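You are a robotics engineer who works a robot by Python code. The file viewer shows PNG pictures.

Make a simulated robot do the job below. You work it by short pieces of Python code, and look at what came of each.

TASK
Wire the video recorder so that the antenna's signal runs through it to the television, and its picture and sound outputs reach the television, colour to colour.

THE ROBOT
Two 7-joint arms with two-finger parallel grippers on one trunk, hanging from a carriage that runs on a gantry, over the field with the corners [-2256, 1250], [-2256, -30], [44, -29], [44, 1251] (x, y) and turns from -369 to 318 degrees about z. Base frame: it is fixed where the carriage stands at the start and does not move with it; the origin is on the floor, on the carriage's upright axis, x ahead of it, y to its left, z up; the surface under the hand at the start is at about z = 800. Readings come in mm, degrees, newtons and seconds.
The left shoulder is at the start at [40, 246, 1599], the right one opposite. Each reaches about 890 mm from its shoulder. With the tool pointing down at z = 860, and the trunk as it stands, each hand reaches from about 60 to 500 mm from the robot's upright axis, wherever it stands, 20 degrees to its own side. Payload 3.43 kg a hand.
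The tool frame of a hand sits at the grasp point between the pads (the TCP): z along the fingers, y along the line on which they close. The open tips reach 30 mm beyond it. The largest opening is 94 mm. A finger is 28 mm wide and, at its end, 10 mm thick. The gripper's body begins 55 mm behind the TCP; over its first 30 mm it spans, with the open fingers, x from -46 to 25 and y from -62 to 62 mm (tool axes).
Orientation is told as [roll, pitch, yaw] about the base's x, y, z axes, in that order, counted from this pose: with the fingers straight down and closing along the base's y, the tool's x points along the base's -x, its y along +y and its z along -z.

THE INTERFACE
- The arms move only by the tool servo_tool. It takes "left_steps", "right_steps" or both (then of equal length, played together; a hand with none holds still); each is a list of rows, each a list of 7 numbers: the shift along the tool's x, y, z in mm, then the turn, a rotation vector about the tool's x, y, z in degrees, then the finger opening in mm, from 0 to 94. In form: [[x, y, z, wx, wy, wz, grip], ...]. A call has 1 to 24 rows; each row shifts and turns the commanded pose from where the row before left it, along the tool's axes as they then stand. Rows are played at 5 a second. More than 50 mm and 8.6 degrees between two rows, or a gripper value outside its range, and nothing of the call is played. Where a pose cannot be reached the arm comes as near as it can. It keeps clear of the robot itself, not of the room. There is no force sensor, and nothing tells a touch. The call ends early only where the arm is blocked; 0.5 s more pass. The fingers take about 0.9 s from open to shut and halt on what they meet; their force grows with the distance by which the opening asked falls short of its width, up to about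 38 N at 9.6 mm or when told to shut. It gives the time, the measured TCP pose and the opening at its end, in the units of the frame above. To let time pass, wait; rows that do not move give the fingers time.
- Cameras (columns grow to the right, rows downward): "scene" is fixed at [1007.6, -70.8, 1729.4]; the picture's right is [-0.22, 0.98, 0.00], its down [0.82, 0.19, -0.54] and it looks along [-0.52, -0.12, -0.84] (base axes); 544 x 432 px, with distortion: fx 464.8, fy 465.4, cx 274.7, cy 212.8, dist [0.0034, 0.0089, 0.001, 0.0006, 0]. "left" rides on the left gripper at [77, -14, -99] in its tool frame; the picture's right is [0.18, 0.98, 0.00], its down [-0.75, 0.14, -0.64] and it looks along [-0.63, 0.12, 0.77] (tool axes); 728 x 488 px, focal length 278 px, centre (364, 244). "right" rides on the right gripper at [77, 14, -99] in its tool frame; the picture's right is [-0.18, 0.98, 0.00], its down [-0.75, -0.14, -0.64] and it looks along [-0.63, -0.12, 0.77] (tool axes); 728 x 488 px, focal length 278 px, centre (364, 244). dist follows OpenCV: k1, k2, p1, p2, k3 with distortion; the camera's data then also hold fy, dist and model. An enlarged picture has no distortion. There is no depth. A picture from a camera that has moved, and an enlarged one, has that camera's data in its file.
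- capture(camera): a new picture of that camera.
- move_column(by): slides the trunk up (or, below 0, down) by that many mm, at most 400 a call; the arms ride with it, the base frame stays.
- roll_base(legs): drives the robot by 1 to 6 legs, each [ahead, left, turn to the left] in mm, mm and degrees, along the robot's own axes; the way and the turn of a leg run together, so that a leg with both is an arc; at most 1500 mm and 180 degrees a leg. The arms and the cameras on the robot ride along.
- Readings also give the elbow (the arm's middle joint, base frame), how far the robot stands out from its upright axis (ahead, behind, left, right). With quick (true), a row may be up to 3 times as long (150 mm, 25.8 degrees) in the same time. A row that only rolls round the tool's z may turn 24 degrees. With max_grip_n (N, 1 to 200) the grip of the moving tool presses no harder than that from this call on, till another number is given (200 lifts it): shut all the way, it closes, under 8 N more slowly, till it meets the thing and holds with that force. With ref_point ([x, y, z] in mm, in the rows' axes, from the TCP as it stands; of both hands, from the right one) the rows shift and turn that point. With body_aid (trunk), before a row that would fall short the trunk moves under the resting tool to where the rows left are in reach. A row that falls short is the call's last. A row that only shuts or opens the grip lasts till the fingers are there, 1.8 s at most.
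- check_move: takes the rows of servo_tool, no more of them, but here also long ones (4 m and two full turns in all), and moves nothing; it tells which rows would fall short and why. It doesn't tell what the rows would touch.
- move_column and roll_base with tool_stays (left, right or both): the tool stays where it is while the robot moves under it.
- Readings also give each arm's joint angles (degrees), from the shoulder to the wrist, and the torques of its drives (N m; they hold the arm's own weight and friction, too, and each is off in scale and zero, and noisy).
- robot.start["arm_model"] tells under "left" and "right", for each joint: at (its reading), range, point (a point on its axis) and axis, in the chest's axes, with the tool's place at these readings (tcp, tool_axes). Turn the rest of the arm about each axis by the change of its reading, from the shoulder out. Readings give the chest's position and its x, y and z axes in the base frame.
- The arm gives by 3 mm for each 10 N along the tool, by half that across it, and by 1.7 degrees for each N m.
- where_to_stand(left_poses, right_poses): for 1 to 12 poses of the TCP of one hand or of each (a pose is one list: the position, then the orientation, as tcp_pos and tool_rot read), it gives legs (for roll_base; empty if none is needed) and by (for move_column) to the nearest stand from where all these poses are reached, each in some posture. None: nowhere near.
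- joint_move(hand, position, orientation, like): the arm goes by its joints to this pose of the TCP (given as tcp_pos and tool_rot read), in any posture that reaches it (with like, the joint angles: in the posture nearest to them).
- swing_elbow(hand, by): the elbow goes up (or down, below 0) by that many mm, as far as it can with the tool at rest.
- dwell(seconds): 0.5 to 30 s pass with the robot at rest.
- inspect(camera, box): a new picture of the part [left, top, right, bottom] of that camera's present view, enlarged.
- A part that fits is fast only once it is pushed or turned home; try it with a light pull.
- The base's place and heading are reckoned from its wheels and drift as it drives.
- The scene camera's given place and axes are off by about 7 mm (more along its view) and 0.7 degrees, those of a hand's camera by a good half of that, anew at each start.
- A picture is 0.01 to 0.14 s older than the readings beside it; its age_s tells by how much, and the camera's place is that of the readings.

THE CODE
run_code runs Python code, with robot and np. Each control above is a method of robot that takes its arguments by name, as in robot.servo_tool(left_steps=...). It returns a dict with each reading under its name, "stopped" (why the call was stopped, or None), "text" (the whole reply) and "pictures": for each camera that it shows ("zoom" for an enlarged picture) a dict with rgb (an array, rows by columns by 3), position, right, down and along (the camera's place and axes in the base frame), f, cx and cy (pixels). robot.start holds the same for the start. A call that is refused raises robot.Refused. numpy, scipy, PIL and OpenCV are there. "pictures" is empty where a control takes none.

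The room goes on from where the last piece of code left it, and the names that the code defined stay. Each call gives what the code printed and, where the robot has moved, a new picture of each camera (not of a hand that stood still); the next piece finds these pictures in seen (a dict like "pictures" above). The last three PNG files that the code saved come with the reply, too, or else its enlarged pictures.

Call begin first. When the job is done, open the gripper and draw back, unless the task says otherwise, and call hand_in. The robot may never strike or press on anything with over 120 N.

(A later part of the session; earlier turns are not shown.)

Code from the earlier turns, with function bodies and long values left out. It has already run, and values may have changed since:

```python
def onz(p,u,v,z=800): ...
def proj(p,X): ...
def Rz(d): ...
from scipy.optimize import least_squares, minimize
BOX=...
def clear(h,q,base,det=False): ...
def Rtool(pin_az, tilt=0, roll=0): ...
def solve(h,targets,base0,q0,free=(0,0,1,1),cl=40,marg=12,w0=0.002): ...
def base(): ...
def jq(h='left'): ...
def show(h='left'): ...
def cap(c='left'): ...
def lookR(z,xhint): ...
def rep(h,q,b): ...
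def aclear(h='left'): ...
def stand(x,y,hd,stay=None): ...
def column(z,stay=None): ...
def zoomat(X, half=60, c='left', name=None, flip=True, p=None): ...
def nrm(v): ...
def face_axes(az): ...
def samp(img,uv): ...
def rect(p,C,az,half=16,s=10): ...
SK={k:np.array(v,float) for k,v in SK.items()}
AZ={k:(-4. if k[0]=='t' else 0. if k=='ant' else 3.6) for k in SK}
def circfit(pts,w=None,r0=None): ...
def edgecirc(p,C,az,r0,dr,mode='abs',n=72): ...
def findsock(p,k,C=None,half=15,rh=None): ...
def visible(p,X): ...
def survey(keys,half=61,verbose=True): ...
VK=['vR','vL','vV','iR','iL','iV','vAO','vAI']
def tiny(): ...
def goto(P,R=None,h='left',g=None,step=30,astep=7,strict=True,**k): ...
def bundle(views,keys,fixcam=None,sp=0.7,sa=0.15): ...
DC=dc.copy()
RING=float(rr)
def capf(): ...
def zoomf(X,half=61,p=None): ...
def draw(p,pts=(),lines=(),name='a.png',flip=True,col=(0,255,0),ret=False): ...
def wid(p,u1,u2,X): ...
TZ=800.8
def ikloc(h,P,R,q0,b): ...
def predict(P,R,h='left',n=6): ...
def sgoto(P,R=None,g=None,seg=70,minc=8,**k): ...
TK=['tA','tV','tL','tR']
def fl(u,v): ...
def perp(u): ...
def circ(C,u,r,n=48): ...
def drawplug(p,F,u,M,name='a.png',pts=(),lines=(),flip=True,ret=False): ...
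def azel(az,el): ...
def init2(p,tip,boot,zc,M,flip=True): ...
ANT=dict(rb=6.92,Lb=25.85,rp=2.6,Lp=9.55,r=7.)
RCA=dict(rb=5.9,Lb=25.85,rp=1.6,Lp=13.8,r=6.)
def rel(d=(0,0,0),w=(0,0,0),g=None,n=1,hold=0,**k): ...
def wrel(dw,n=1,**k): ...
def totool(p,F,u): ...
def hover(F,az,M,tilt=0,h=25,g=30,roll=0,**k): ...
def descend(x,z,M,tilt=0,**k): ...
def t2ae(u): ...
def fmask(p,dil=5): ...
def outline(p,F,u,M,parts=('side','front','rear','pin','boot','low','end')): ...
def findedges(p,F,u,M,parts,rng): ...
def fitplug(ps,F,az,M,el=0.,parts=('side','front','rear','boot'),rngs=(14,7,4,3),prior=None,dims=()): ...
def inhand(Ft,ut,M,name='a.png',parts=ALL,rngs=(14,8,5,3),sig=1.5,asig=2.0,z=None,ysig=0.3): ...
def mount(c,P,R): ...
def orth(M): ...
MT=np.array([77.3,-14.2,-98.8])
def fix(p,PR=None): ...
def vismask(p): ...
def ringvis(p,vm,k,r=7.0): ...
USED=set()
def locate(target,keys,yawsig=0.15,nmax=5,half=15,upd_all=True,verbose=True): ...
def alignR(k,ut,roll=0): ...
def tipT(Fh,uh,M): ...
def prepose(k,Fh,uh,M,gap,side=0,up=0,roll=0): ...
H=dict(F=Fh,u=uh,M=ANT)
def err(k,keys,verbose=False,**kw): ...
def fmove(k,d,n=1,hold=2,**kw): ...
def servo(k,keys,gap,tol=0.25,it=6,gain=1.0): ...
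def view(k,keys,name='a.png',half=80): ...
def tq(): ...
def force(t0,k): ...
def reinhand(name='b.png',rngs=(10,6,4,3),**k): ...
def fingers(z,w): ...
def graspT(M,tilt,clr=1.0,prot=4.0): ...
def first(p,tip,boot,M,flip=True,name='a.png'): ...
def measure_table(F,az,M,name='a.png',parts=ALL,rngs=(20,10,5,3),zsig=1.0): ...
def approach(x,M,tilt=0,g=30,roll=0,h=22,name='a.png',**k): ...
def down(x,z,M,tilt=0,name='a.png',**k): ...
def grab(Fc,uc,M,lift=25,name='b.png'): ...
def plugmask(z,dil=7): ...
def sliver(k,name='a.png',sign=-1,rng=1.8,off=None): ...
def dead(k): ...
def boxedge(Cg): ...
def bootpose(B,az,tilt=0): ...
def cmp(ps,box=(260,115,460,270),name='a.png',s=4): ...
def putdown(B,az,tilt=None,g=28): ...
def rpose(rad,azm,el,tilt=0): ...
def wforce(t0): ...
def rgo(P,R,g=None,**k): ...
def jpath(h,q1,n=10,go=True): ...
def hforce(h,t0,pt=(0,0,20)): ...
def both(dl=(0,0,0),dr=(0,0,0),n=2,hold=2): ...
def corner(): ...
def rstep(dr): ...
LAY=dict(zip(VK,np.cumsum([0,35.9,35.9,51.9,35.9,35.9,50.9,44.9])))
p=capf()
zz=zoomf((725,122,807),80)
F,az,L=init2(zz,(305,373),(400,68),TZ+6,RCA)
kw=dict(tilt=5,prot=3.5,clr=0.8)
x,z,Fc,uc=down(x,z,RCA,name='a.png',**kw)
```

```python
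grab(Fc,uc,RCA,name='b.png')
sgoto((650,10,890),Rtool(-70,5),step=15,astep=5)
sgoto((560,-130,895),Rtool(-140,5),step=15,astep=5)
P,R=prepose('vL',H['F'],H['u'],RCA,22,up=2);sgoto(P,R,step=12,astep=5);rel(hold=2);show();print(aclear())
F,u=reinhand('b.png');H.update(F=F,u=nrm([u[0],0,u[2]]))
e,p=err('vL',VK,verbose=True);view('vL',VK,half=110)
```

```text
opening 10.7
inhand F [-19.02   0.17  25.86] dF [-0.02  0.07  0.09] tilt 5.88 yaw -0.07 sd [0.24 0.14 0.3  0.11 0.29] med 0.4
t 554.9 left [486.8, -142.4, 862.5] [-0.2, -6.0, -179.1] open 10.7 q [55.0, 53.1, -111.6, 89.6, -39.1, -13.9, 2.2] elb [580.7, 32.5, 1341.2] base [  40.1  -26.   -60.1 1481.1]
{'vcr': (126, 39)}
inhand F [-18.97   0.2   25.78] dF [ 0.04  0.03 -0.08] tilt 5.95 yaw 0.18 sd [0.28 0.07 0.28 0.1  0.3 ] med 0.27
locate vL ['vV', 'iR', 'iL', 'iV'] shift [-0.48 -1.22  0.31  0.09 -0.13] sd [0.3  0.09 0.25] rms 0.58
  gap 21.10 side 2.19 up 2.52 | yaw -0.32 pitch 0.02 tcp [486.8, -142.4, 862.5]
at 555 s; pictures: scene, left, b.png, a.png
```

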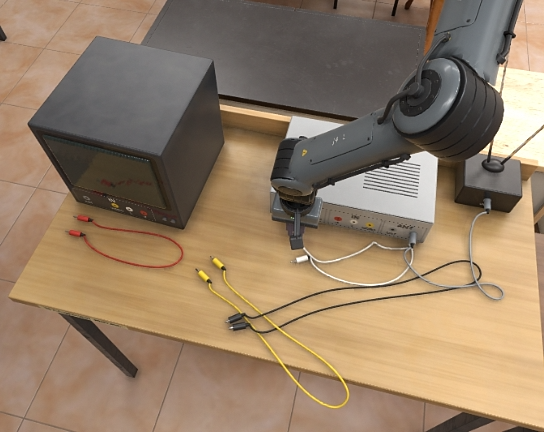

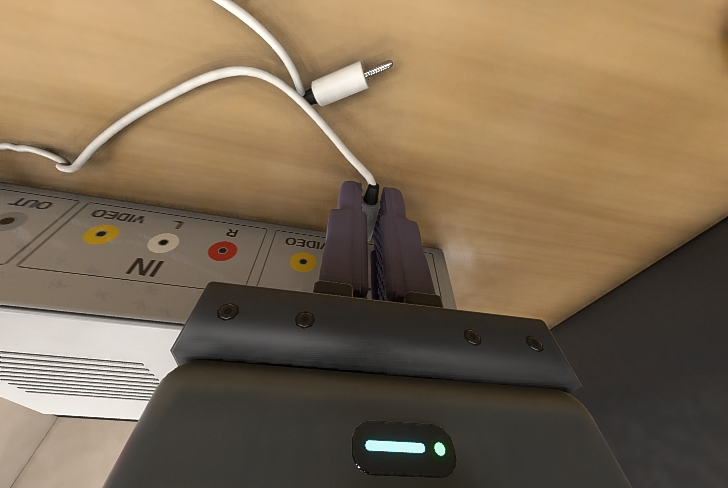

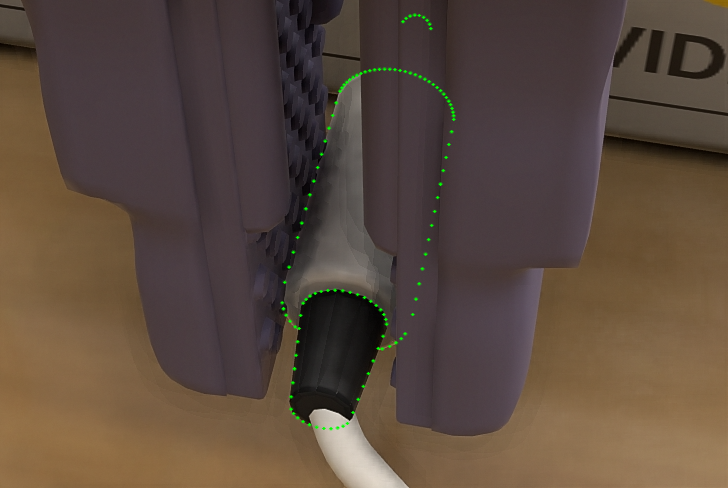

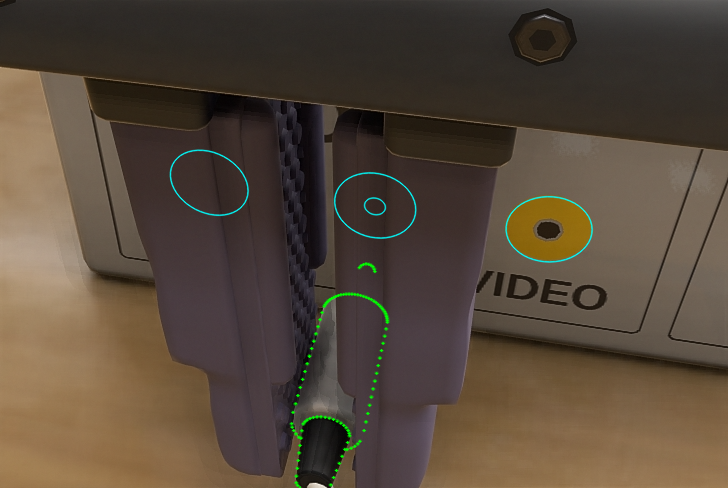

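```python
def push(k,keys,fmax=17,n=14,errf=None,step=2.5):
    global T0
    errf=errf or (lambda:err(k,keys)[0]);T0=tq();Lp=round(H['M']['Lp']+0.3);e=None;prev=99;home=0
    for i in range(n):
        d=np.array([-step,0,0.])
        if e is not None and e[0]>-4: d[1:]=-0.5*np.clip(e[1:],-0.8,0.8)
        fmove(k,d);e=errf();f=force(T0,k);print('     force',f.round(1))
        if e[0]>-1.2 and f[0]<-6: print('MISSED');return False
        if e[0]<-Lp+1.2:
            home+=1
            if home>=2 or f[0]<-13: return True
        if f[0]<-fmax: print('force limit');return False
    return False
e,p=servo('vL',VK,3.0,tol=0.3,gain=0.85)
ok=push('vL',VK);print(ok);F,u=reinhand('b.png');view('vL',VK)
```

```text
gap 21.09 side 2.19 up 2.52 | yaw -0.32 pitch 0.02 tcp [486.8, -142.4, 862.5]
  gap 4.82 side -1.19 up -1.10 | yaw -0.28 pitch 0.02 tcp [471.8, -146.9, 857.9]
  gap 3.46 side 0.51 up -0.01 | yaw -0.33 pitch -0.07 tcp [467.3, -143.6, 859.5]
  gap 2.40 side 0.37 up -0.09 | yaw -0.33 pitch -0.04 tcp [468.1, -144.7, 859.3]
  gap 2.53 side -0.54 up 0.87 | yaw -0.31 pitch 0.07 tcp [469.1, -146.2, 859.7]
  gap 4.34 side -0.28 up 0.15 | yaw -0.32 pitch 0.05 tcp [469.7, -145.3, 859.1]
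  gap 4.07 side 0.73 up 0.09 | yaw -0.35 pitch -0.04 tcp [469.2, -144.3, 858.6]
  gap 1.58 side 1.34 up -0.08 | yaw -0.34 pitch -0.01 tcp [467.7, -143.2, 859.3]
     force [0.3 0.8 0.2]
  gap -0.14 side 0.01 up 0.07 | yaw -0.26 pitch -0.18 tcp [464.7, -144.7, 859.7]
     force [-1.9 -0.3 -0. ]
  gap -0.32 side -0.05 up 0.01 | yaw -0.30 pitch -0.32 tcp [464.4, -144.7, 859.8]
     force [-6.2 -0.9 -3. ]
MISSED
False
inhand F [-18.7    0.14  25.53] dF [ 0.27 -0.06 -0.25] tilt 6.26 yaw 0.10 sd [0.26 0.07 0.28 0.09 0.27] med 0.27
at 562 s; pictures: scene, left, b.png, a.png
```

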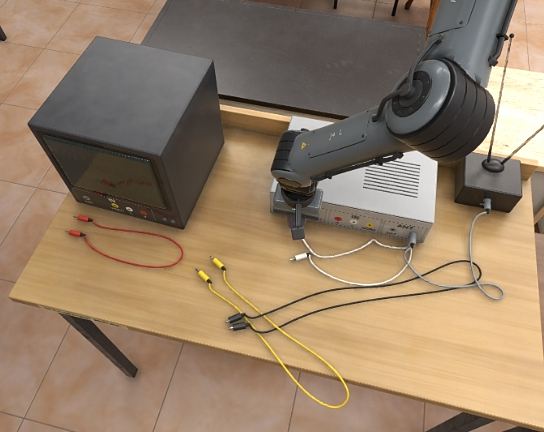

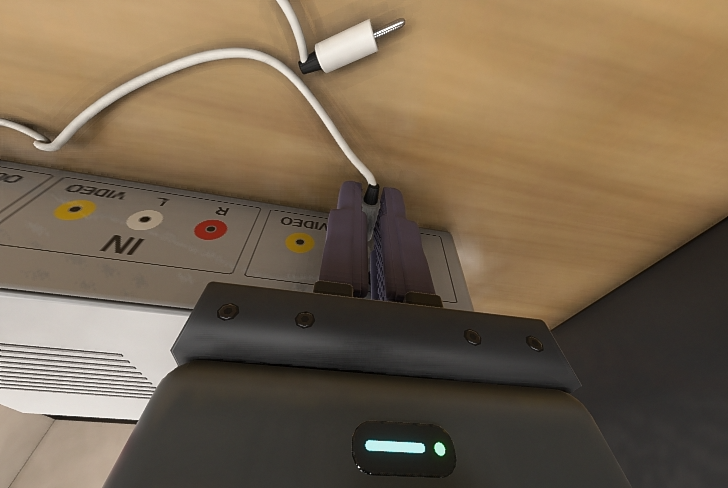

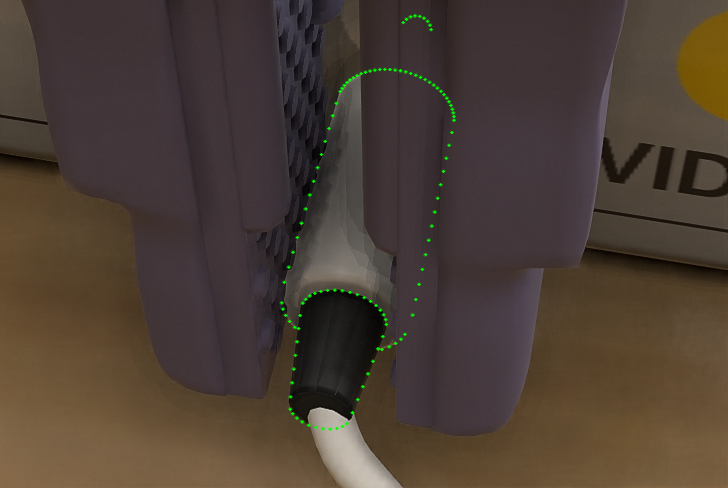

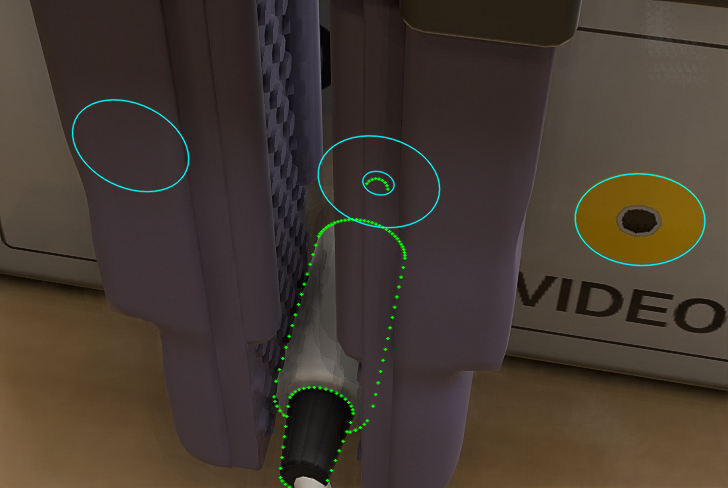

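```python
for i in range(2):
    fmove('vL',(-2.5,0,0));e,p=err('vL',VK);print('     force',force(T0,'vL').round(1))
z=zoomf(SK['vL']+[8,0,0],61);im=np.clip(z['rgb'].astype(float)*2,0,255).astype(np.uint8);q=dict(z);q['rgb']=im
drawplug(q,z['P']+z['R']@H['F'],z['R']@H['u'],H['M'],'a.png',lines=[circ(SK['vL'],face_axes(AZ['vL'])[0],RING+0.6)])
```

```text
gap -4.78 side -0.03 up 1.00 | yaw -0.27 pitch 0.02 tcp [460.1, -145.1, 860.6]
     force [-2.9 -1.5 -4.5]
  gap -6.77 side 0.03 up 1.01 | yaw -0.26 pitch -0.19 tcp [459.6, -144.8, 860.8]
     force [-4.5 -0.6 -2.5]
at 563 s; pictures: scene, left, a.png
```

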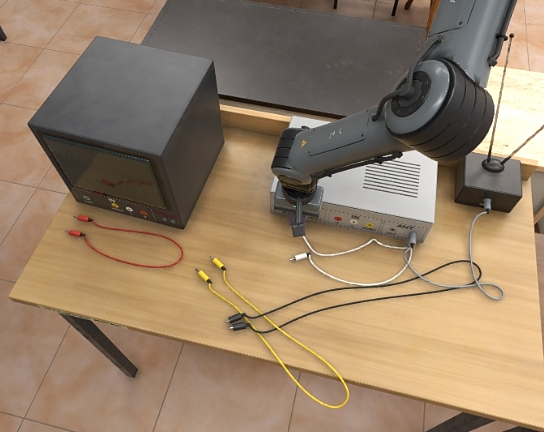

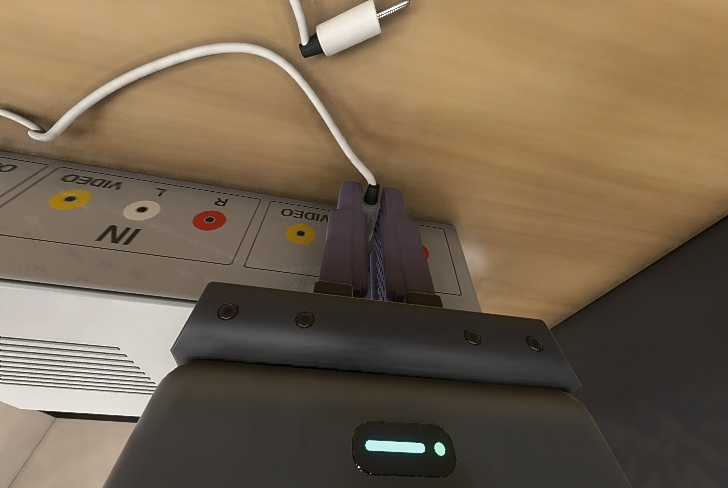

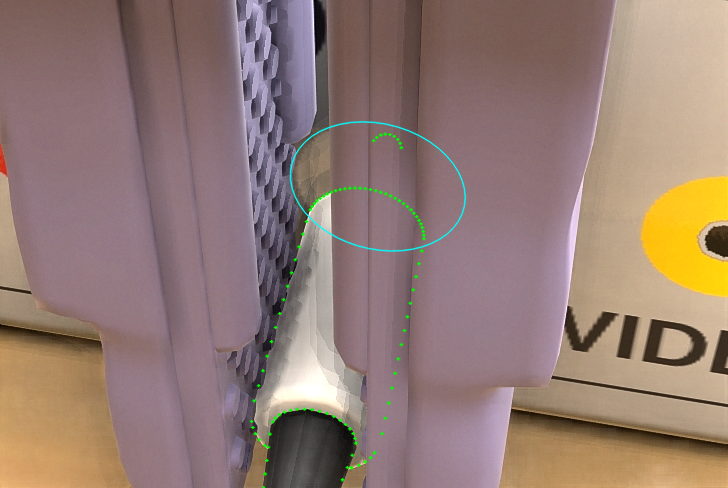

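```python
for i in range(8):
    fmove('vL',(-2.5,0,0.2));e,p=err('vL',VK);f=force(T0,'vL');print('     force',f.round(1))
    if f[0]<-15: break
F,u=reinhand('b.png')
```

```text
gap -7.63 side 0.05 up 0.99 | yaw -0.14 pitch -0.55 tcp [457.8, -145.0, 861.1]
     force [-7.4  1.1 -0.6]
  gap -8.19 side 0.06 up 1.00 | yaw -0.03 pitch -0.63 tcp [458.1, -145.4, 860.9]
     force [-8.5  1.8  0.3]
  gap -8.93 side 0.03 up 1.02 | yaw -0.13 pitch -0.99 tcp [455.6, -145.0, 861.3]
     force [-11.1   0.4   2.5]
  gap -13.02 side 0.07 up 0.98 | yaw -0.01 pitch -0.75 tcp [452.7, -144.7, 859.6]
     force [-9.8  1.   0.6]
  gap -12.97 side 0.03 up 1.03 | yaw -0.11 pitch -1.11 tcp [452.5, -144.7, 859.8]
     force [-13.    0.5   2.8]
  gap -13.08 side 0.06 up 0.89 | yaw -0.09 pitch -1.43 tcp [452.3, -144.7, 860.0]
     force [-15.7   2.    6.2]
inhand F [-18.83   0.19  25.68] dF [ 0.14 -0.02 -0.1 ] tilt 5.98 yaw 0.07 sd [0.27 0.08 0.3  0.1  0.28] med 0.29
at 567 s; pictures: scene, left, b.png
```

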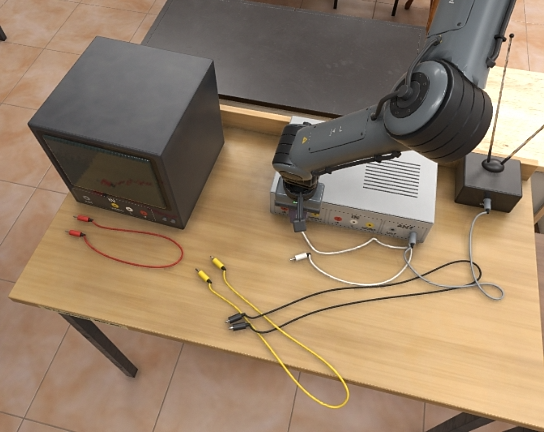

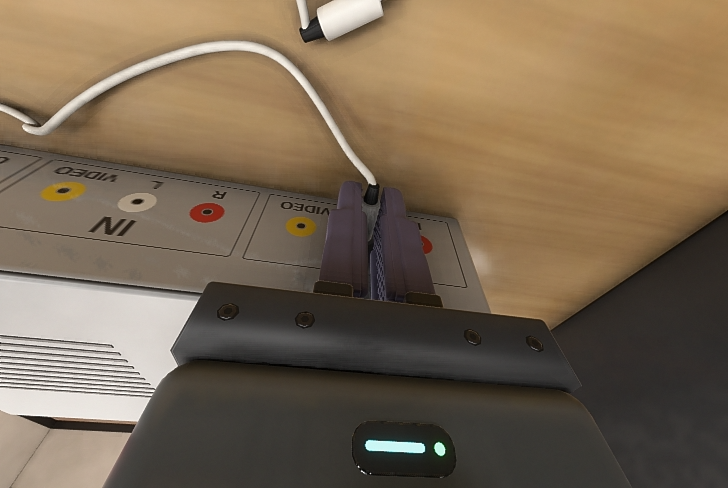

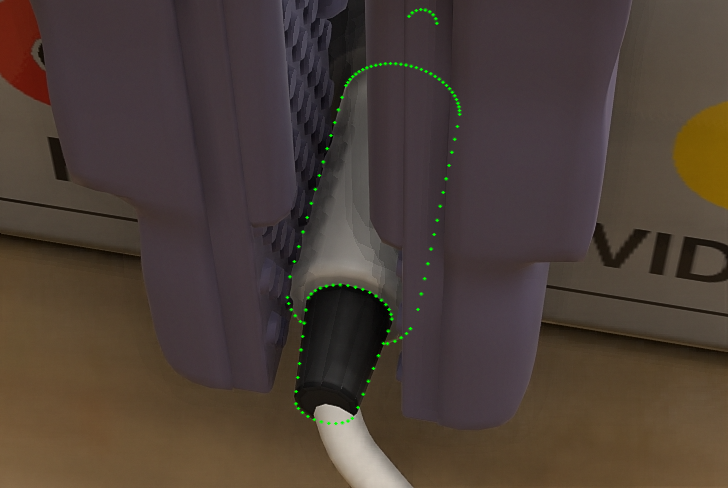

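```python
CAMT=MT+DC[:3]
def tipT(Fh,uh,M): return CAMT+(Fh+uh*(M['Lp']+(0.45 if M is ANT else 0.2))-CAMT)*1.008
def pulltest(k,errf,target=4.5):
    back=0;f=force(T0,k)
    while f[0]<target and back<30:
        d=float(np.clip((target+0.5-f[0])*0.55,2,6));fmove(k,(d,0,0),n=2);back+=d;f=force(T0,k);e=errf();print('     pull',f.round(1))
    fmove(k,(-f[0]*0.6,0,0));return e
def release(k,g=22,up=45,out=8):
    rel(g=g,hold=4);fmove(k,(out,0,up),n=4,hold=1);USED.add(k)
e=pulltest('vL',lambda:err('vL',VK)[0]);release('vL')
sgoto((500,-110,890),Rtool(215,15),g=94);rel(hold=2)
z=zoomf(SK['vL']+[12,0,-3],61);draw(z)
```

```text
gap -13.94 side -0.13 up 0.15 | yaw -0.10 pitch -0.77 tcp [452.6, -144.7, 859.7]
     pull [-9.1  1.1  1.5]
  gap -13.92 side -0.09 up 0.17 | yaw 0.07 pitch 0.06 tcp [453.0, -144.8, 859.2]
     pull [-0.8  1.2 -3. ]
  gap -14.00 side -0.02 up 0.05 | yaw 0.27 pitch 0.43 tcp [453.8, -144.9, 860.1]
     pull [ 3.9 -0.5 -3.4]
  gap -13.76 side -0.08 up 0.27 | yaw 0.18 pitch 0.65 tcp [453.9, -144.9, 860.0]
     pull [ 7.4  0.1 -1.8]
at 577 s; pictures: scene, left, a.png
```

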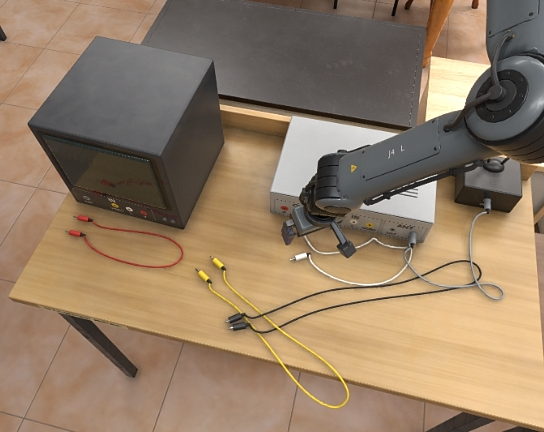

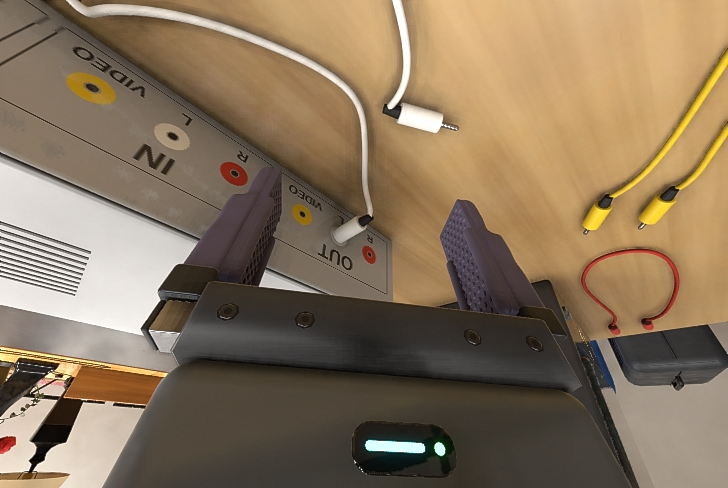

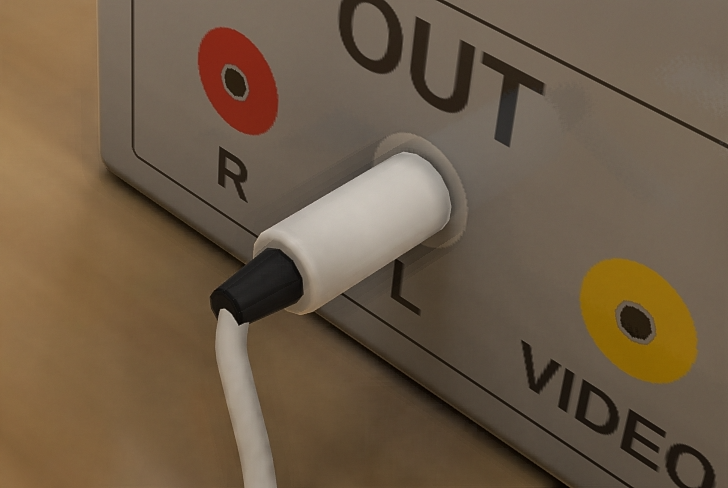

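```python
sgoto((560,-200,920),Rtool(-140,0));sgoto((610,-285,885),Rtool(-140,0));rel(hold=1);show();print(aclear())
zz=zoomf((607,-303,807),80);draw(zz)
```

```text
goto off by [ 1.4  1.6 -4.7] 0.4 | 
t 580.3 left [611.4, -283.7, 880.5] [0.3, 0.0, -139.7] open 93.8 q [59.7, 34.8, -102.6, 51.3, -51.0, -1.8, 29.2] elb [545.9, -71.3, 1323.1] base [  38.8  -25.4  -60.1 1481.7]
{}
at 580 s; pictures: scene, left, a.png
```

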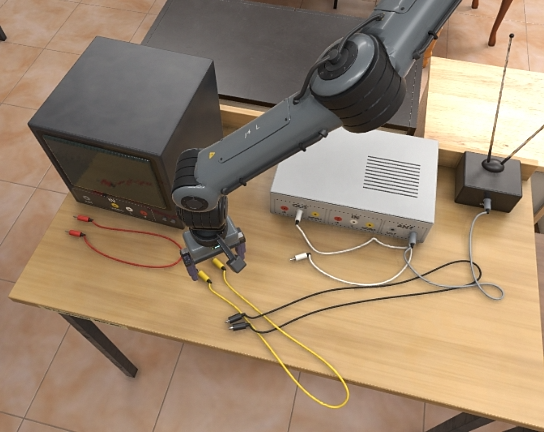

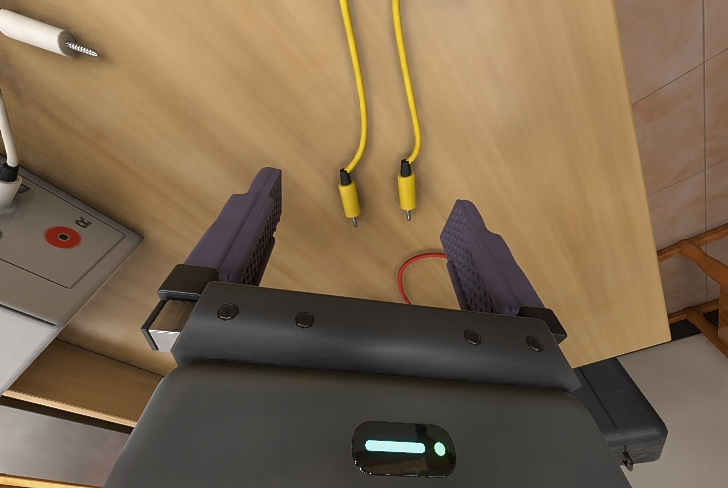

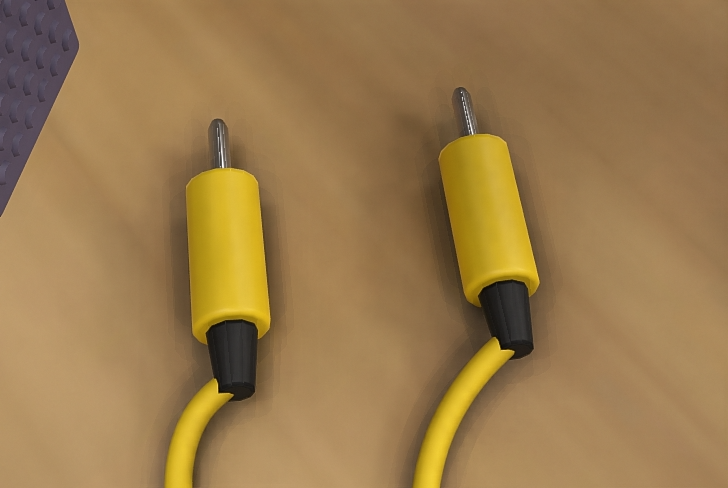

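```python
x=first(zz,(459,88),(518,350),RCA,name=None)
kw=dict(tilt=26,prot=1.8,clr=0.5)
x,z=approach(x,RCA,g=28,name=None,**kw)
x,z,Fc,uc=down(x,z,RCA,name='a.png',**kw)
```

```text
first 49.7 [ 582.21 -304.97  806.87 -120.13   -0.06] 0.12
plug [ 581.96 -305.06  806.98 -120.24   -0.2 ] sd [0.12 0.27 0.19] med 0.25
{} [ 47.   44.4 -91.1  55.  -30.9  13.8  39.2]
 to go [ -0.4   -2.05 -23.61] yaw err -0.10
plug [ 581.6  -304.27  807.08 -120.29   -0.25] sd [0.11 0.25 0.15] med 0.18
 to go [ 0.02  1.8  -5.15] yaw err -0.07
plug [ 581.96 -305.58  807.21 -120.26   -0.24] sd [0.12 0.25 0.14] med 0.22
 at grasp [-13.31  -0.15  35.34] want [-13.45   0.1   35.68] world [-0.08  0.36  0.24]
at 584 s; pictures: scene, left, a.png
```

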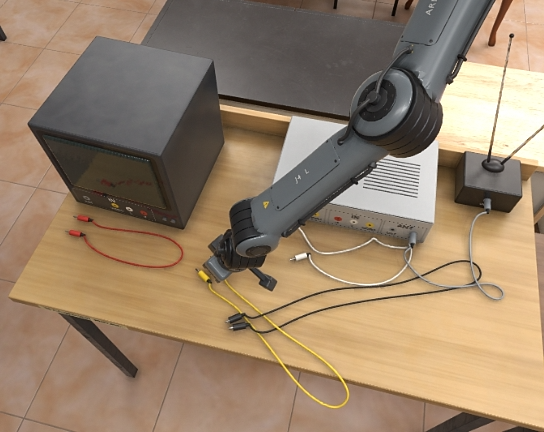

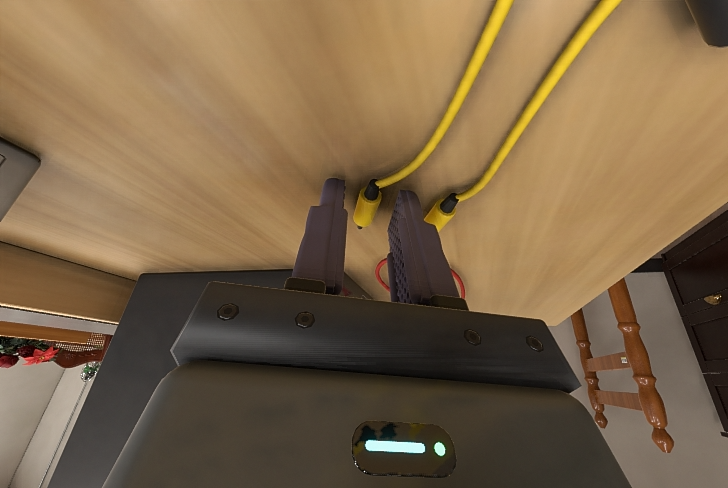

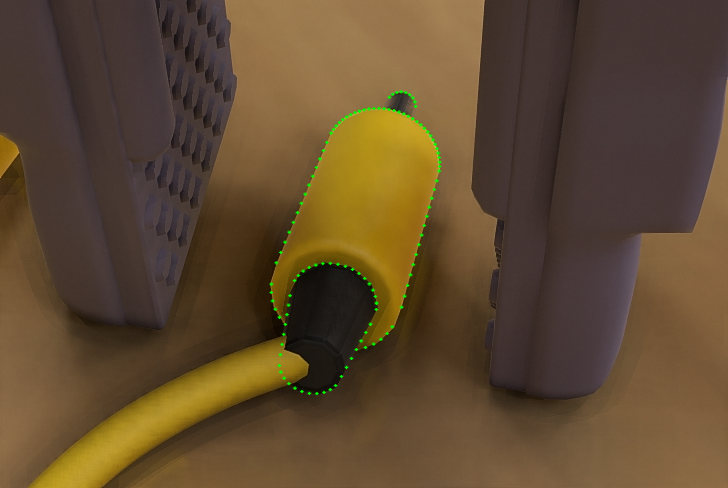

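```python
grab(Fc,uc,RCA,name='a.png')
sgoto((560,-200,880),Rtool(-160,26),step=15,astep=5)
P,R=prepose('vV',H['F'],H['u'],RCA,22,up=2);sgoto(P,R,step=12,astep=5);rel(hold=2);show();print(aclear())
F,u=reinhand('b.png');H.update(F=F,u=nrm([u[0],0,u[2]]))
e,p=err('vV',VK,verbose=True)
```

```text
opening 10.3
inhand F [-13.63   0.31  35.87] dF [-0.32  0.21  0.53] tilt 26.13 yaw 0.03 sd [0.15 0.36 0.21 0.08 0.21] med 0.31
t 592.4 left [496.2, -110.1, 864.3] [0.1, -26.0, -179.3] open 10.3 q [53.5, 56.0, -111.7, 79.3, -38.3, 15.1, -7.4] elb [584.7, 49.4, 1347.7] base [  40.1  -25.3  -60.1 1481.7]
{'vcr': (155, 69)}
inhand F [-13.97   0.37  35.92] dF [-0.35  0.05  0.05] tilt 25.43 yaw 0.11 sd [0.38 0.07 0.21 0.09 0.21] med 0.29
locate vV ['iR', 'vR', 'iL', 'iV', 'vAO'] shift [-0.13  0.11  0.49  0.07 -0.09] sd [0.13 0.06 0.08] rms 0.58
  gap 22.96 side -1.42 up 1.64 | yaw -0.26 pitch 0.60 tcp [496.2, -110.1, 864.3]
at 592 s; pictures: scene, left, a.png, b.png
```

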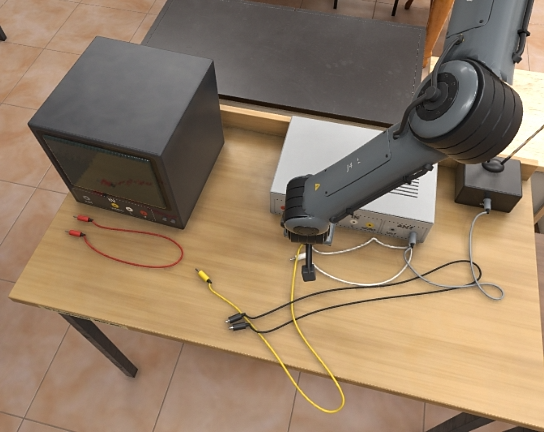

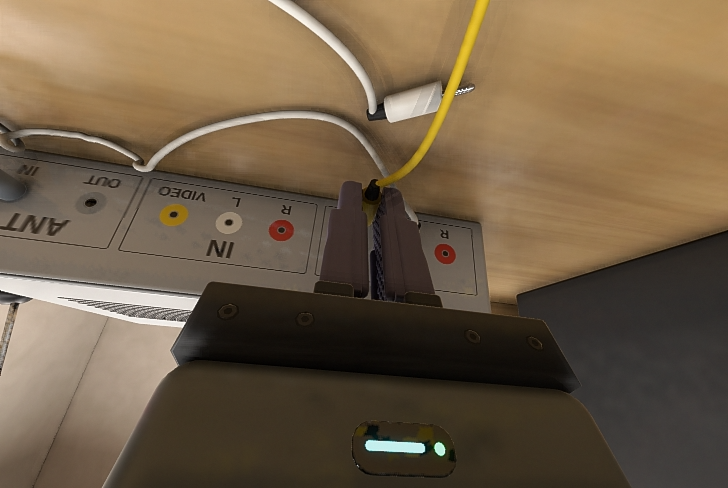

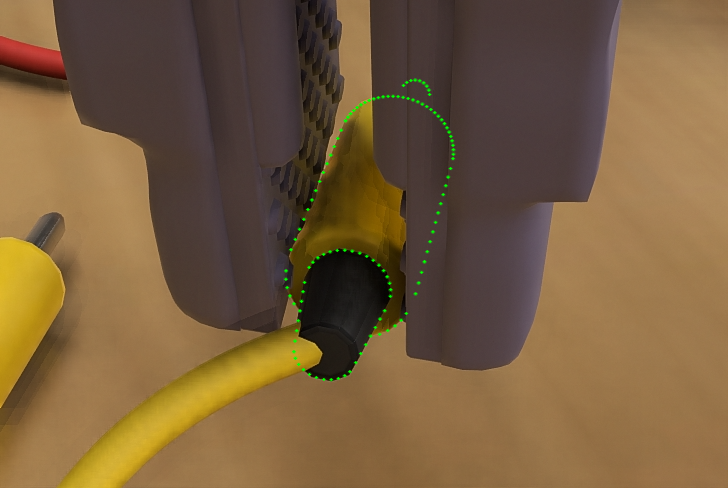

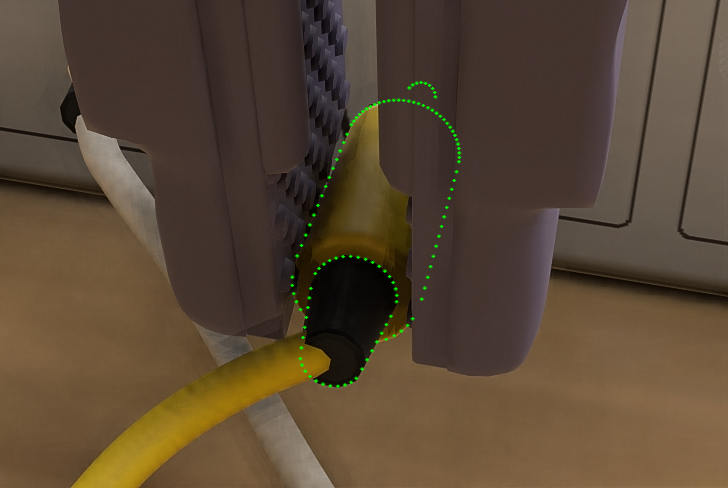

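```python
def push(k,keys,fmax=18,n=16,errf=None,step=2.5):
    global T0
    errf=errf or (lambda:err(k,keys)[0]);T0=tq();Lp=round(H['M']['Lp']+0.3);e=errf();home=0
    for i in range(n):
        d=np.array([-step,0,0.])
        if e[0]>-3: d[1:]=-0.5*np.clip(e[1:],-1,1)
        fmove(k,d);e=errf();f=force(T0,k);print('     force',f.round(1))
        if e[0]>-2 and f[0]<-9: print('MISSED');return False
        if e[0]<-Lp+1.2:
            home+=1
            if home>=2 or f[0]<-13: return True
        if f[0]<-fmax: print('force limit');return False
    return False
e,p=servo('vV',VK,3.0,tol=0.4,gain=0.75)
ok=push('vV',VK);print(ok);F,u=reinhand('b.png')
```

```text
gap 22.96 side -1.43 up 1.64 | yaw -0.26 pitch 0.60 tcp [496.2, -110.1, 864.3]
  gap 7.33 side 1.45 up 0.19 | yaw -0.23 pitch 0.57 tcp [482.0, -106.4, 863.4]
  gap 4.70 side -0.03 up 0.13 | yaw -0.21 pitch 0.57 tcp [478.5, -108.1, 863.3]
  gap 3.53 side -0.36 up 0.02 | yaw -0.26 pitch 0.53 tcp [477.0, -108.9, 863.6]
  gap 3.52 side -0.36 up 0.02 | yaw -0.26 pitch 0.53 tcp [477.0, -108.9, 863.6]
  gap 1.30 side 0.24 up -0.04 | yaw -0.24 pitch 0.54 tcp [474.5, -108.6, 862.8]
     force [ 0.2 -0.1 -0.1]
  gap -1.75 side 0.66 up -0.13 | yaw -0.23 pitch 0.59 tcp [472.2, -108.2, 863.8]
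     force [-0.4 -0.3 -1. ]
  gap -3.51 side -0.13 up -0.29 | yaw -0.21 pitch 0.47 tcp [470.5, -108.7, 862.3]
     force [-0.   0.9  4.4]
  gap -4.89 side -0.17 up 0.07 | yaw -0.13 pitch 0.31 tcp [468.4, -108.1, 863.0]
     force [-2.7 -0.1  1.9]
  gap -7.60 side -0.18 up 0.08 | yaw -0.13 pitch 0.41 tcp [466.6, -108.9, 863.0]
     force [-3.4 -0.4  1.2]
  gap -9.01 side -0.15 up 0.09 | yaw -0.30 pitch 0.18 tcp [465.1, -109.4, 864.4]
     force [-4.8  0.8  3.1]
  gap -9.95 side -0.17 up 0.08 | yaw -0.35 pitch -0.11 tcp [463.8, -108.7, 864.4]
     force [-7.6  0.3  2.7]
  gap -10.53 side -0.17 up 0.08 | yaw -0.29 pitch -0.33 tcp [464.3, -109.0, 863.2]
     force [-9.3  0.2  4.1]
  gap -11.15 side -0.15 up 0.16 | yaw -0.07 pitch -0.43 tcp [462.6, -109.8, 864.2]
     force [-11.    1.6   4.6]
  gap -14.27 side -0.13 up 0.19 | yaw 0.11 pitch -0.21 tcp [459.5, -108.5, 864.0]
     force [-9.4  0.4  2.6]
  gap -15.10 side -0.15 up 0.11 | yaw -0.01 pitch -0.58 tcp [458.5, -109.2, 865.0]
     force [-13.2   0.8   5.7]
True
inhand F [-13.81   0.31  36.23] dF [ 0.16 -0.05  0.31] tilt 26.72 yaw -0.02 sd [0.4  0.07 0.22 0.09 0.22] med 0.27
at 602 s; pictures: scene, left, b.png
```

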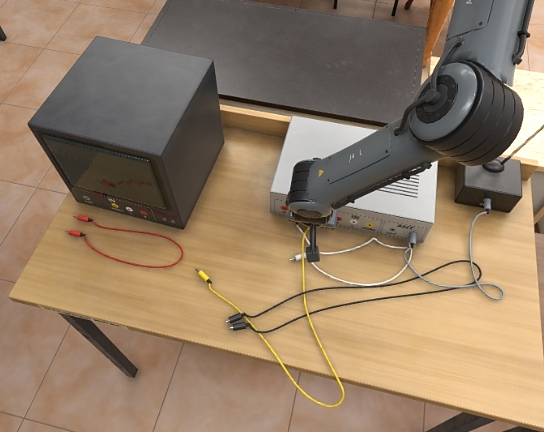

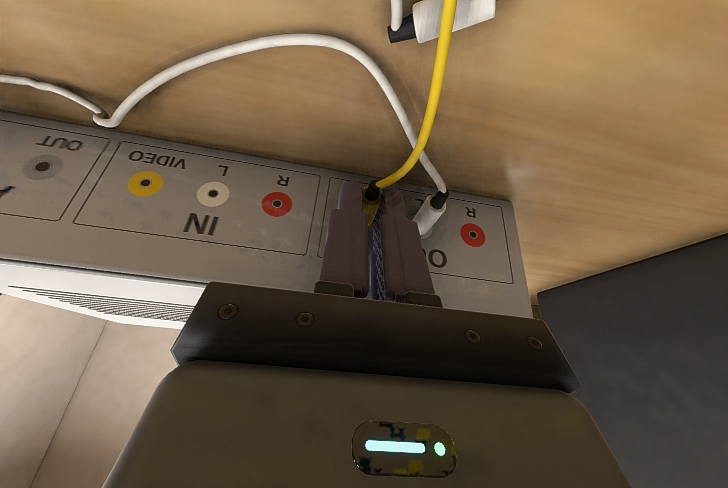

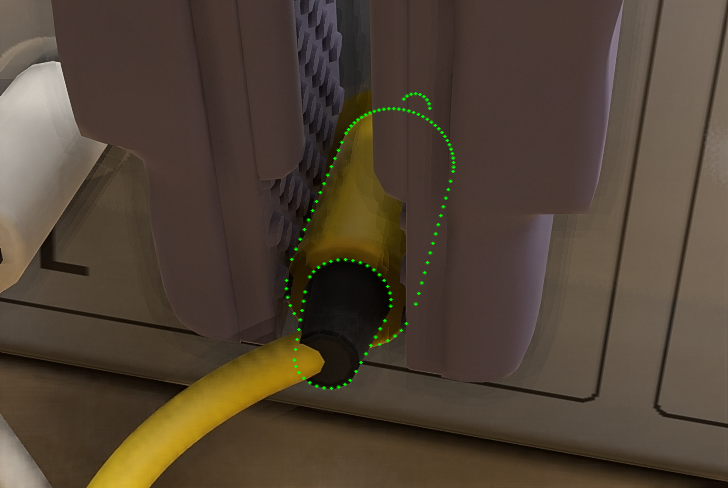

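```python
e=pulltest('vV',lambda:err('vV',VK)[0]);release('vV')
sgoto((505,-70,895),Rtool(220,15),g=94);rel(hold=2)
z=zoomf(SK['vV']+[12,-15,-3],70);draw(z)
sgoto((535,-100,900),Rtool(-85,0));rel(hold=2);zz=zoomf((530,-125,807),90);draw(zz,name='b.png')
```

```text
gap -15.11 side -0.13 up 0.29 | yaw 0.09 pitch 0.15 tcp [458.8, -109.2, 864.6]
     pull [-5.9  1.4  2.2]
  gap -15.11 side -0.12 up 0.37 | yaw 0.21 pitch 0.92 tcp [458.7, -109.4, 862.8]
     pull [ 2.1  0.5 -1.4]
  gap -15.11 side -0.11 up 0.43 | yaw 0.21 pitch 1.16 tcp [458.8, -109.4, 862.7]
     pull [ 5.4  0.9 -0.3]
at 614 s; pictures: scene, left, a.png, b.png
```

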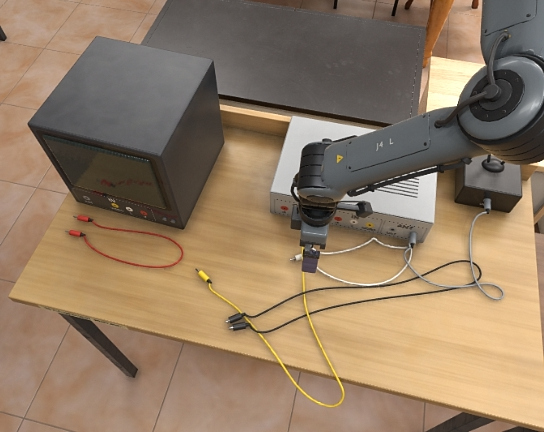

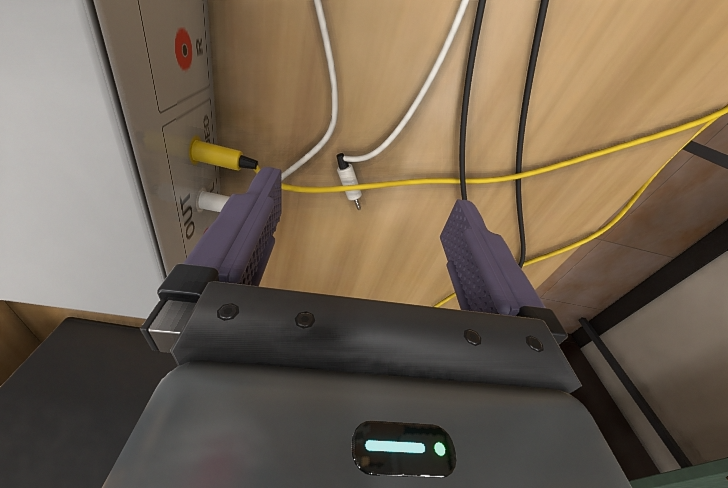

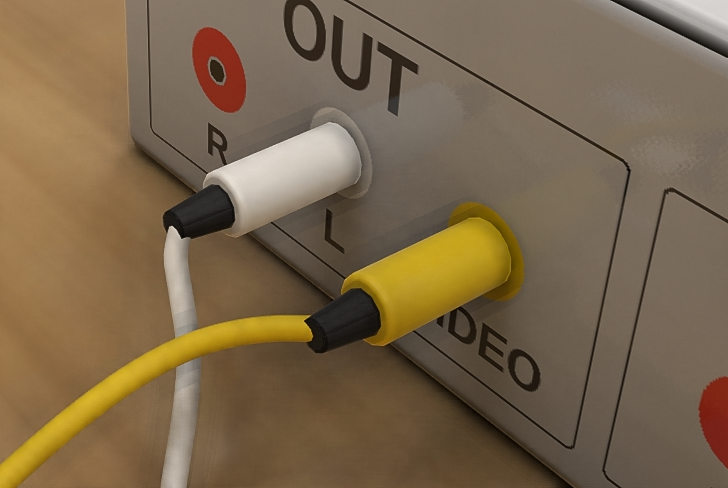

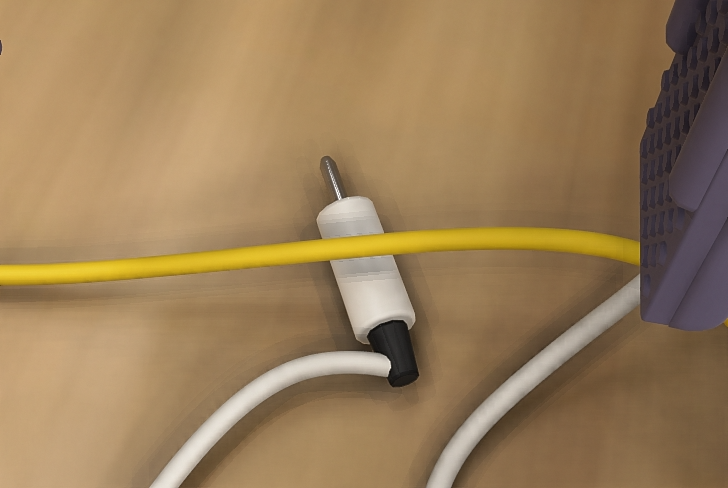

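```python
sgoto((620,-260,960),Rtool(-160,10))
stand(41,-27,-88,'left');show();print(aclear())
column(1390,'left')
stand(41,-27,-118,'left');show();print(aclear())
column(1275,'left');show();print(aclear());show('right')
sgoto((600,-520,880),Rtool(177,22));rel(hold=2);show();print(aclear())
locate('tL',TK,yawsig=1.5,half=15);print([SK[k] for k in TK],AZ['tL']);tiny()
```

```text
t 621.2 left [618.4, -266.5, 960.1] [0.4, -10.0, -160.7] open 93.9 q [55.9, 88.3, -108.2, 90.6, -34.1, 7.9, 19.6] elb [627.6, -72.7, 1449.4] base [  39.8  -25.7  -88.4 1481. ]
{}


t 627.7 left [622.3, -257.2, 960.9] [0.3, -10.1, -159.9] open 93.9 q [60.8, 132.1, -130.1, 102.9, -23.0, 17.2, 15.5] elb [566.5, -123.0, 1473.9] base [  39.9  -25.5 -116.9 1390.4]
{}

t 630.0 left [622.1, -257.1, 961.4] [0.3, -10.0, -159.9] open 93.9 q [47.3, 145.0, -112.7, 112.6, -30.0, 25.0, 16.5] elb [527.1, -93.7, 1443.9] base [  40.9  -24.8 -116.9 1275.7]
{}
t 630.0 right [-742.2, -464.0, 1504.1] [-121.2, -67.8, -19.9] open 0.0 q [-33.8, 140.0, 27.2, 74.3, -11.4, -33.2, 115.2] elb [-462.2, -9.6, 1481.5] base [  40.9  -24.8 -116.9 1275.7]
t 634.8 left [603.3, -521.8, 879.3] [0.2, -21.7, 176.9] open 93.9 q [36.9, 100.4, -87.4, 68.8, -42.3, 45.8, 4.0] elb [550.4, -312.6, 1302.5] base [  40.9  -24.8 -116.9 1275.7]
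{'tv': (87, 63)}
locate tL ['tL', 'tV', 'tR'] shift [-1.41 -0.66 -0.33  0.01 -0.03] sd [0.33 0.07 0.19] rms 0.25
[array([ 510.81, -635.14,  835.83]), array([ 514.67, -562.53,  835.83]), array([ 516.63, -526.65,  835.83]), array([ 517.76, -490.65,  835.83])] -2.728414744679633
at 635 s; pictures: scene, right, left, t.png
```

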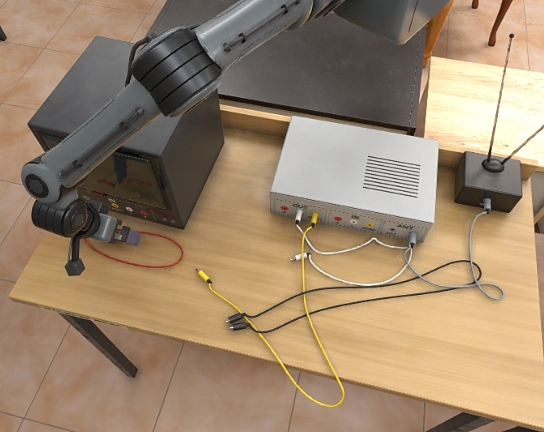

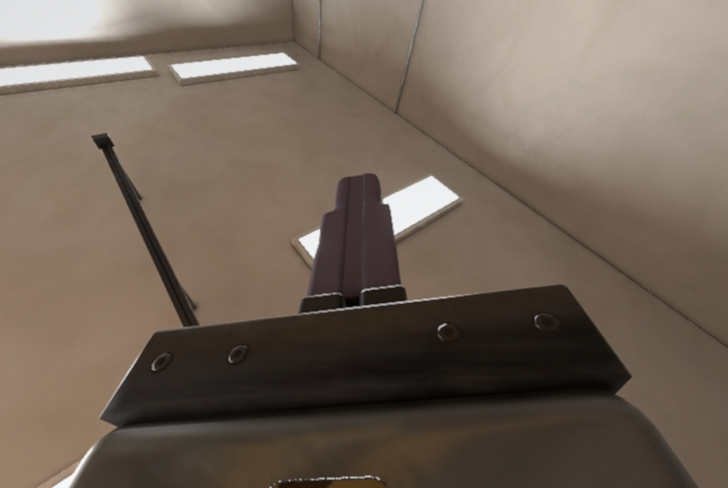

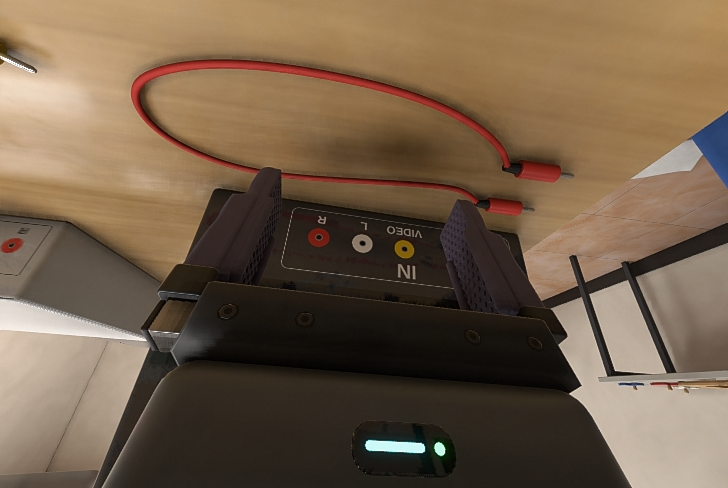

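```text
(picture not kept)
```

```python
p=capf();rt,rb_=onz(p,573,175,806.8),onz(p,505,168,806.8);print(rt,rb_,np.linalg.norm(rt-rb_))
print(onz(p,534,210,806.8),onz(p,477,204,806.8))
OB=[]
def grabobs(keys):
    p=capf();vm=vismask(p);o=[]
    for k in keys:
        if k in USED or not ringvis(p,vm,k): continue
        z=zoomf(SK[k],61,p=p);d=findsock(z,k,half=6)
        if d['sc']>0.55 and d['qh']>0.6: o.append((k,z,d))
    OB.append(o);print([a[0] for a in o])
for P,R in[((600,-575,880),Rtool(177,24,5)),((600,-530,880),Rtool(195,24,5)),((590,-590,875),Rtool(170,24,8))]:
    sgoto(P,R);rel(hold=1);print(aclear());grabobs(TK)
def f(x):
    az,dA,dV=x[:3];n,a,b=face_axes(az);res=[]
    for i,o in enumerate(OB):
        for k,z,d in o:
            X=SK['tL']+x[3+3*i:6+3*i]+a*{'tA':-dA,'tV':-35.92,'tL':0,'tR':35.92}[k]+b*(dV if k=='tA' else 0)
            res+=list((proj(z,X)-d['uv'])/0.8)+[(np.linalg.norm(X-z['position'])*d['rr']/np.linalg.norm(d['C']-z['position'])-RING)/0.035]
    return res
s=least_squares(f,np.array([-2.7,108,0]+[0]*9,float));print(s.x,np.sqrt(np.mean(s.fun**2)),np.sqrt(np.diag(np.linalg.pinv(s.jac.T@s.jac)))[:3])
Fr=rt+nrm(rb_-rt)*14;azr=t2ae(nrm(rt-rb_))[0]
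for tilt,roll in((0,0),(0,-6),(10,0),(10,-6),(20,-6),(26,0)):
    R=Rtool(azr,tilt,roll);Ft,_=graspT(RCA,tilt);c,q,b=solve('left',[(Fr-R@Ft,R)],base(),jq(),free=(0,0,0,0));print(tilt,roll,round(c,1),q[0].round(),clear('left',q[0],b,1)['tv'])
tiny()
```

```text
[ 592.43 -659.    806.8 ] [ 590.26 -612.08  806.8 ] 46.97034604537781
[ 551.43 -659.65  806.8 ] [ 549.79 -612.7   806.8 ]
{'tv': (87, 65)}
['tA', 'tV', 'tL']
{'tv': (87, 47)}
['tA', 'tV', 'tL']
{'tv': (75, 51)}
['tA', 'tV', 'tL']
[ -3.08 109.11  -0.19  -0.67   1.69   0.75  -0.36   0.01   0.68   0.1    0.3    0.44] 0.3911486657569217 [0.2  0.18 0.18]
0 0 3.7 [ 17.  74. -25.  43. -73.  -5.  78.] (21, 14)
0 -6 1.2 [ 31.  74. -47.  35. -72.  10.  75.] (30, 23)
10 0 10.1 [ 39.  91. -81.  69. -41.  12. 105.] (11, 12)
10 -6 0.0 [-25.  77.   9.  58. -60.   6.  84.] (39, 21)
20 -6 0.1 [-50.  70.  33.  70. -49.   2.  86.] (35, 19)
26 0 7.2 [-54.  65.  38.  79. -42.  -9.  83.] (12, 10)
at 640 s; pictures: scene, left, t.png
```

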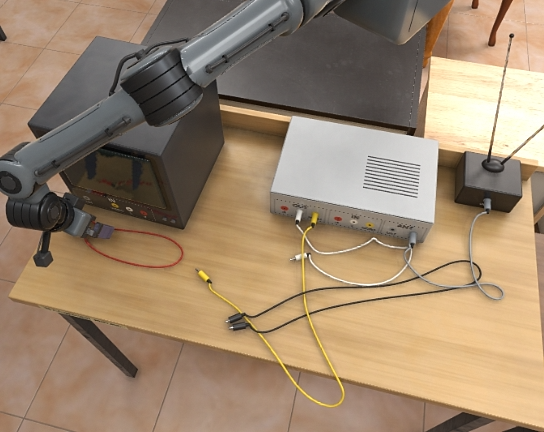

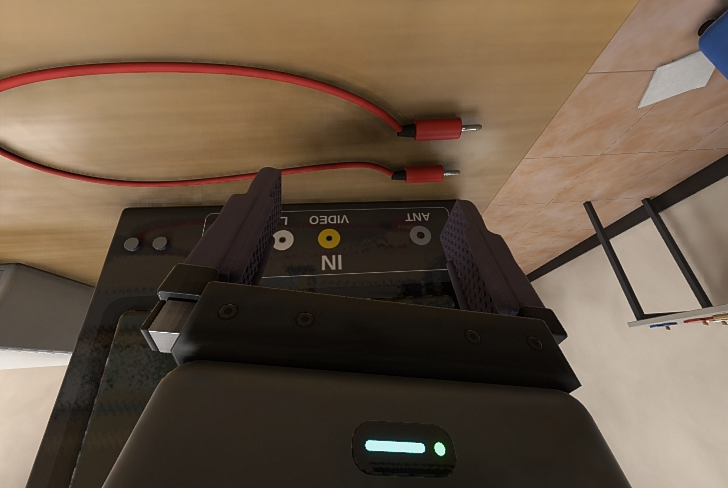

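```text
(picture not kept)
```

```python
n_,a_,b_=face_axes(-2.95);L0_=SK['tL']+s.x[3:].reshape(3,3).mean(0)
for k,o in(('tA',-109.0),('tV',-35.92),('tL',0),('tR',35.92)): SK[k]=L0_+a_*o;AZ[k]=-2.95
cc=L0_-n_*139+a_*(-8)+[0,0,96];BOX['tv']=(cc,np.array([141.,139,131]),-2.95)
print(cc,cc+Rz(-2.95)@[141,139,131])
sgoto((650,-590,880),Rtool(-140,8,0),g=30,seg=40)
sgoto((635,-610,870),Rtool(azr,4,-6),g=20,seg=40);show();print(aclear())
kw=dict(tilt=4,prot=3.5,clr=2.6)
Ft,_=graspT(RCA,**kw);R=Rtool(azr,4,-6);Ph=Fr-R@Ft+[0,0,22]
print(predict(Ph,R));c,q,b=solve('left',[(Fr-R@Ft,R)],base(),jq(),free=(0,0,0,0));print(rep('left',q[0],b));tiny()
```

```text
[ 377.09 -526.82  932.46] [ 525.06 -395.26 1063.46]
t 644.4 left [635.1, -609.1, 869.1] [-5.9, -4.0, -87.1] open 20.1 q [39.7, 88.5, -75.0, 51.3, -56.4, 26.2, 89.3] elb [527.4, -356.8, 1251.5] base [  41.   -24.7 -116.9 1275.7]
{'tv': (79, 67)}
((40, 'tv'), array([ 40.7 ,  87.01, -73.81,  56.65, -55.69,  21.2 ,  94.61]), np.float64(0.05805111969363428))
q=[ 12.  80. -35.  49. -63.  14.  85.] elb=[ 519. -358. 1208.] armclear tv 40
at 644 s; pictures: scene, left, t.png
```

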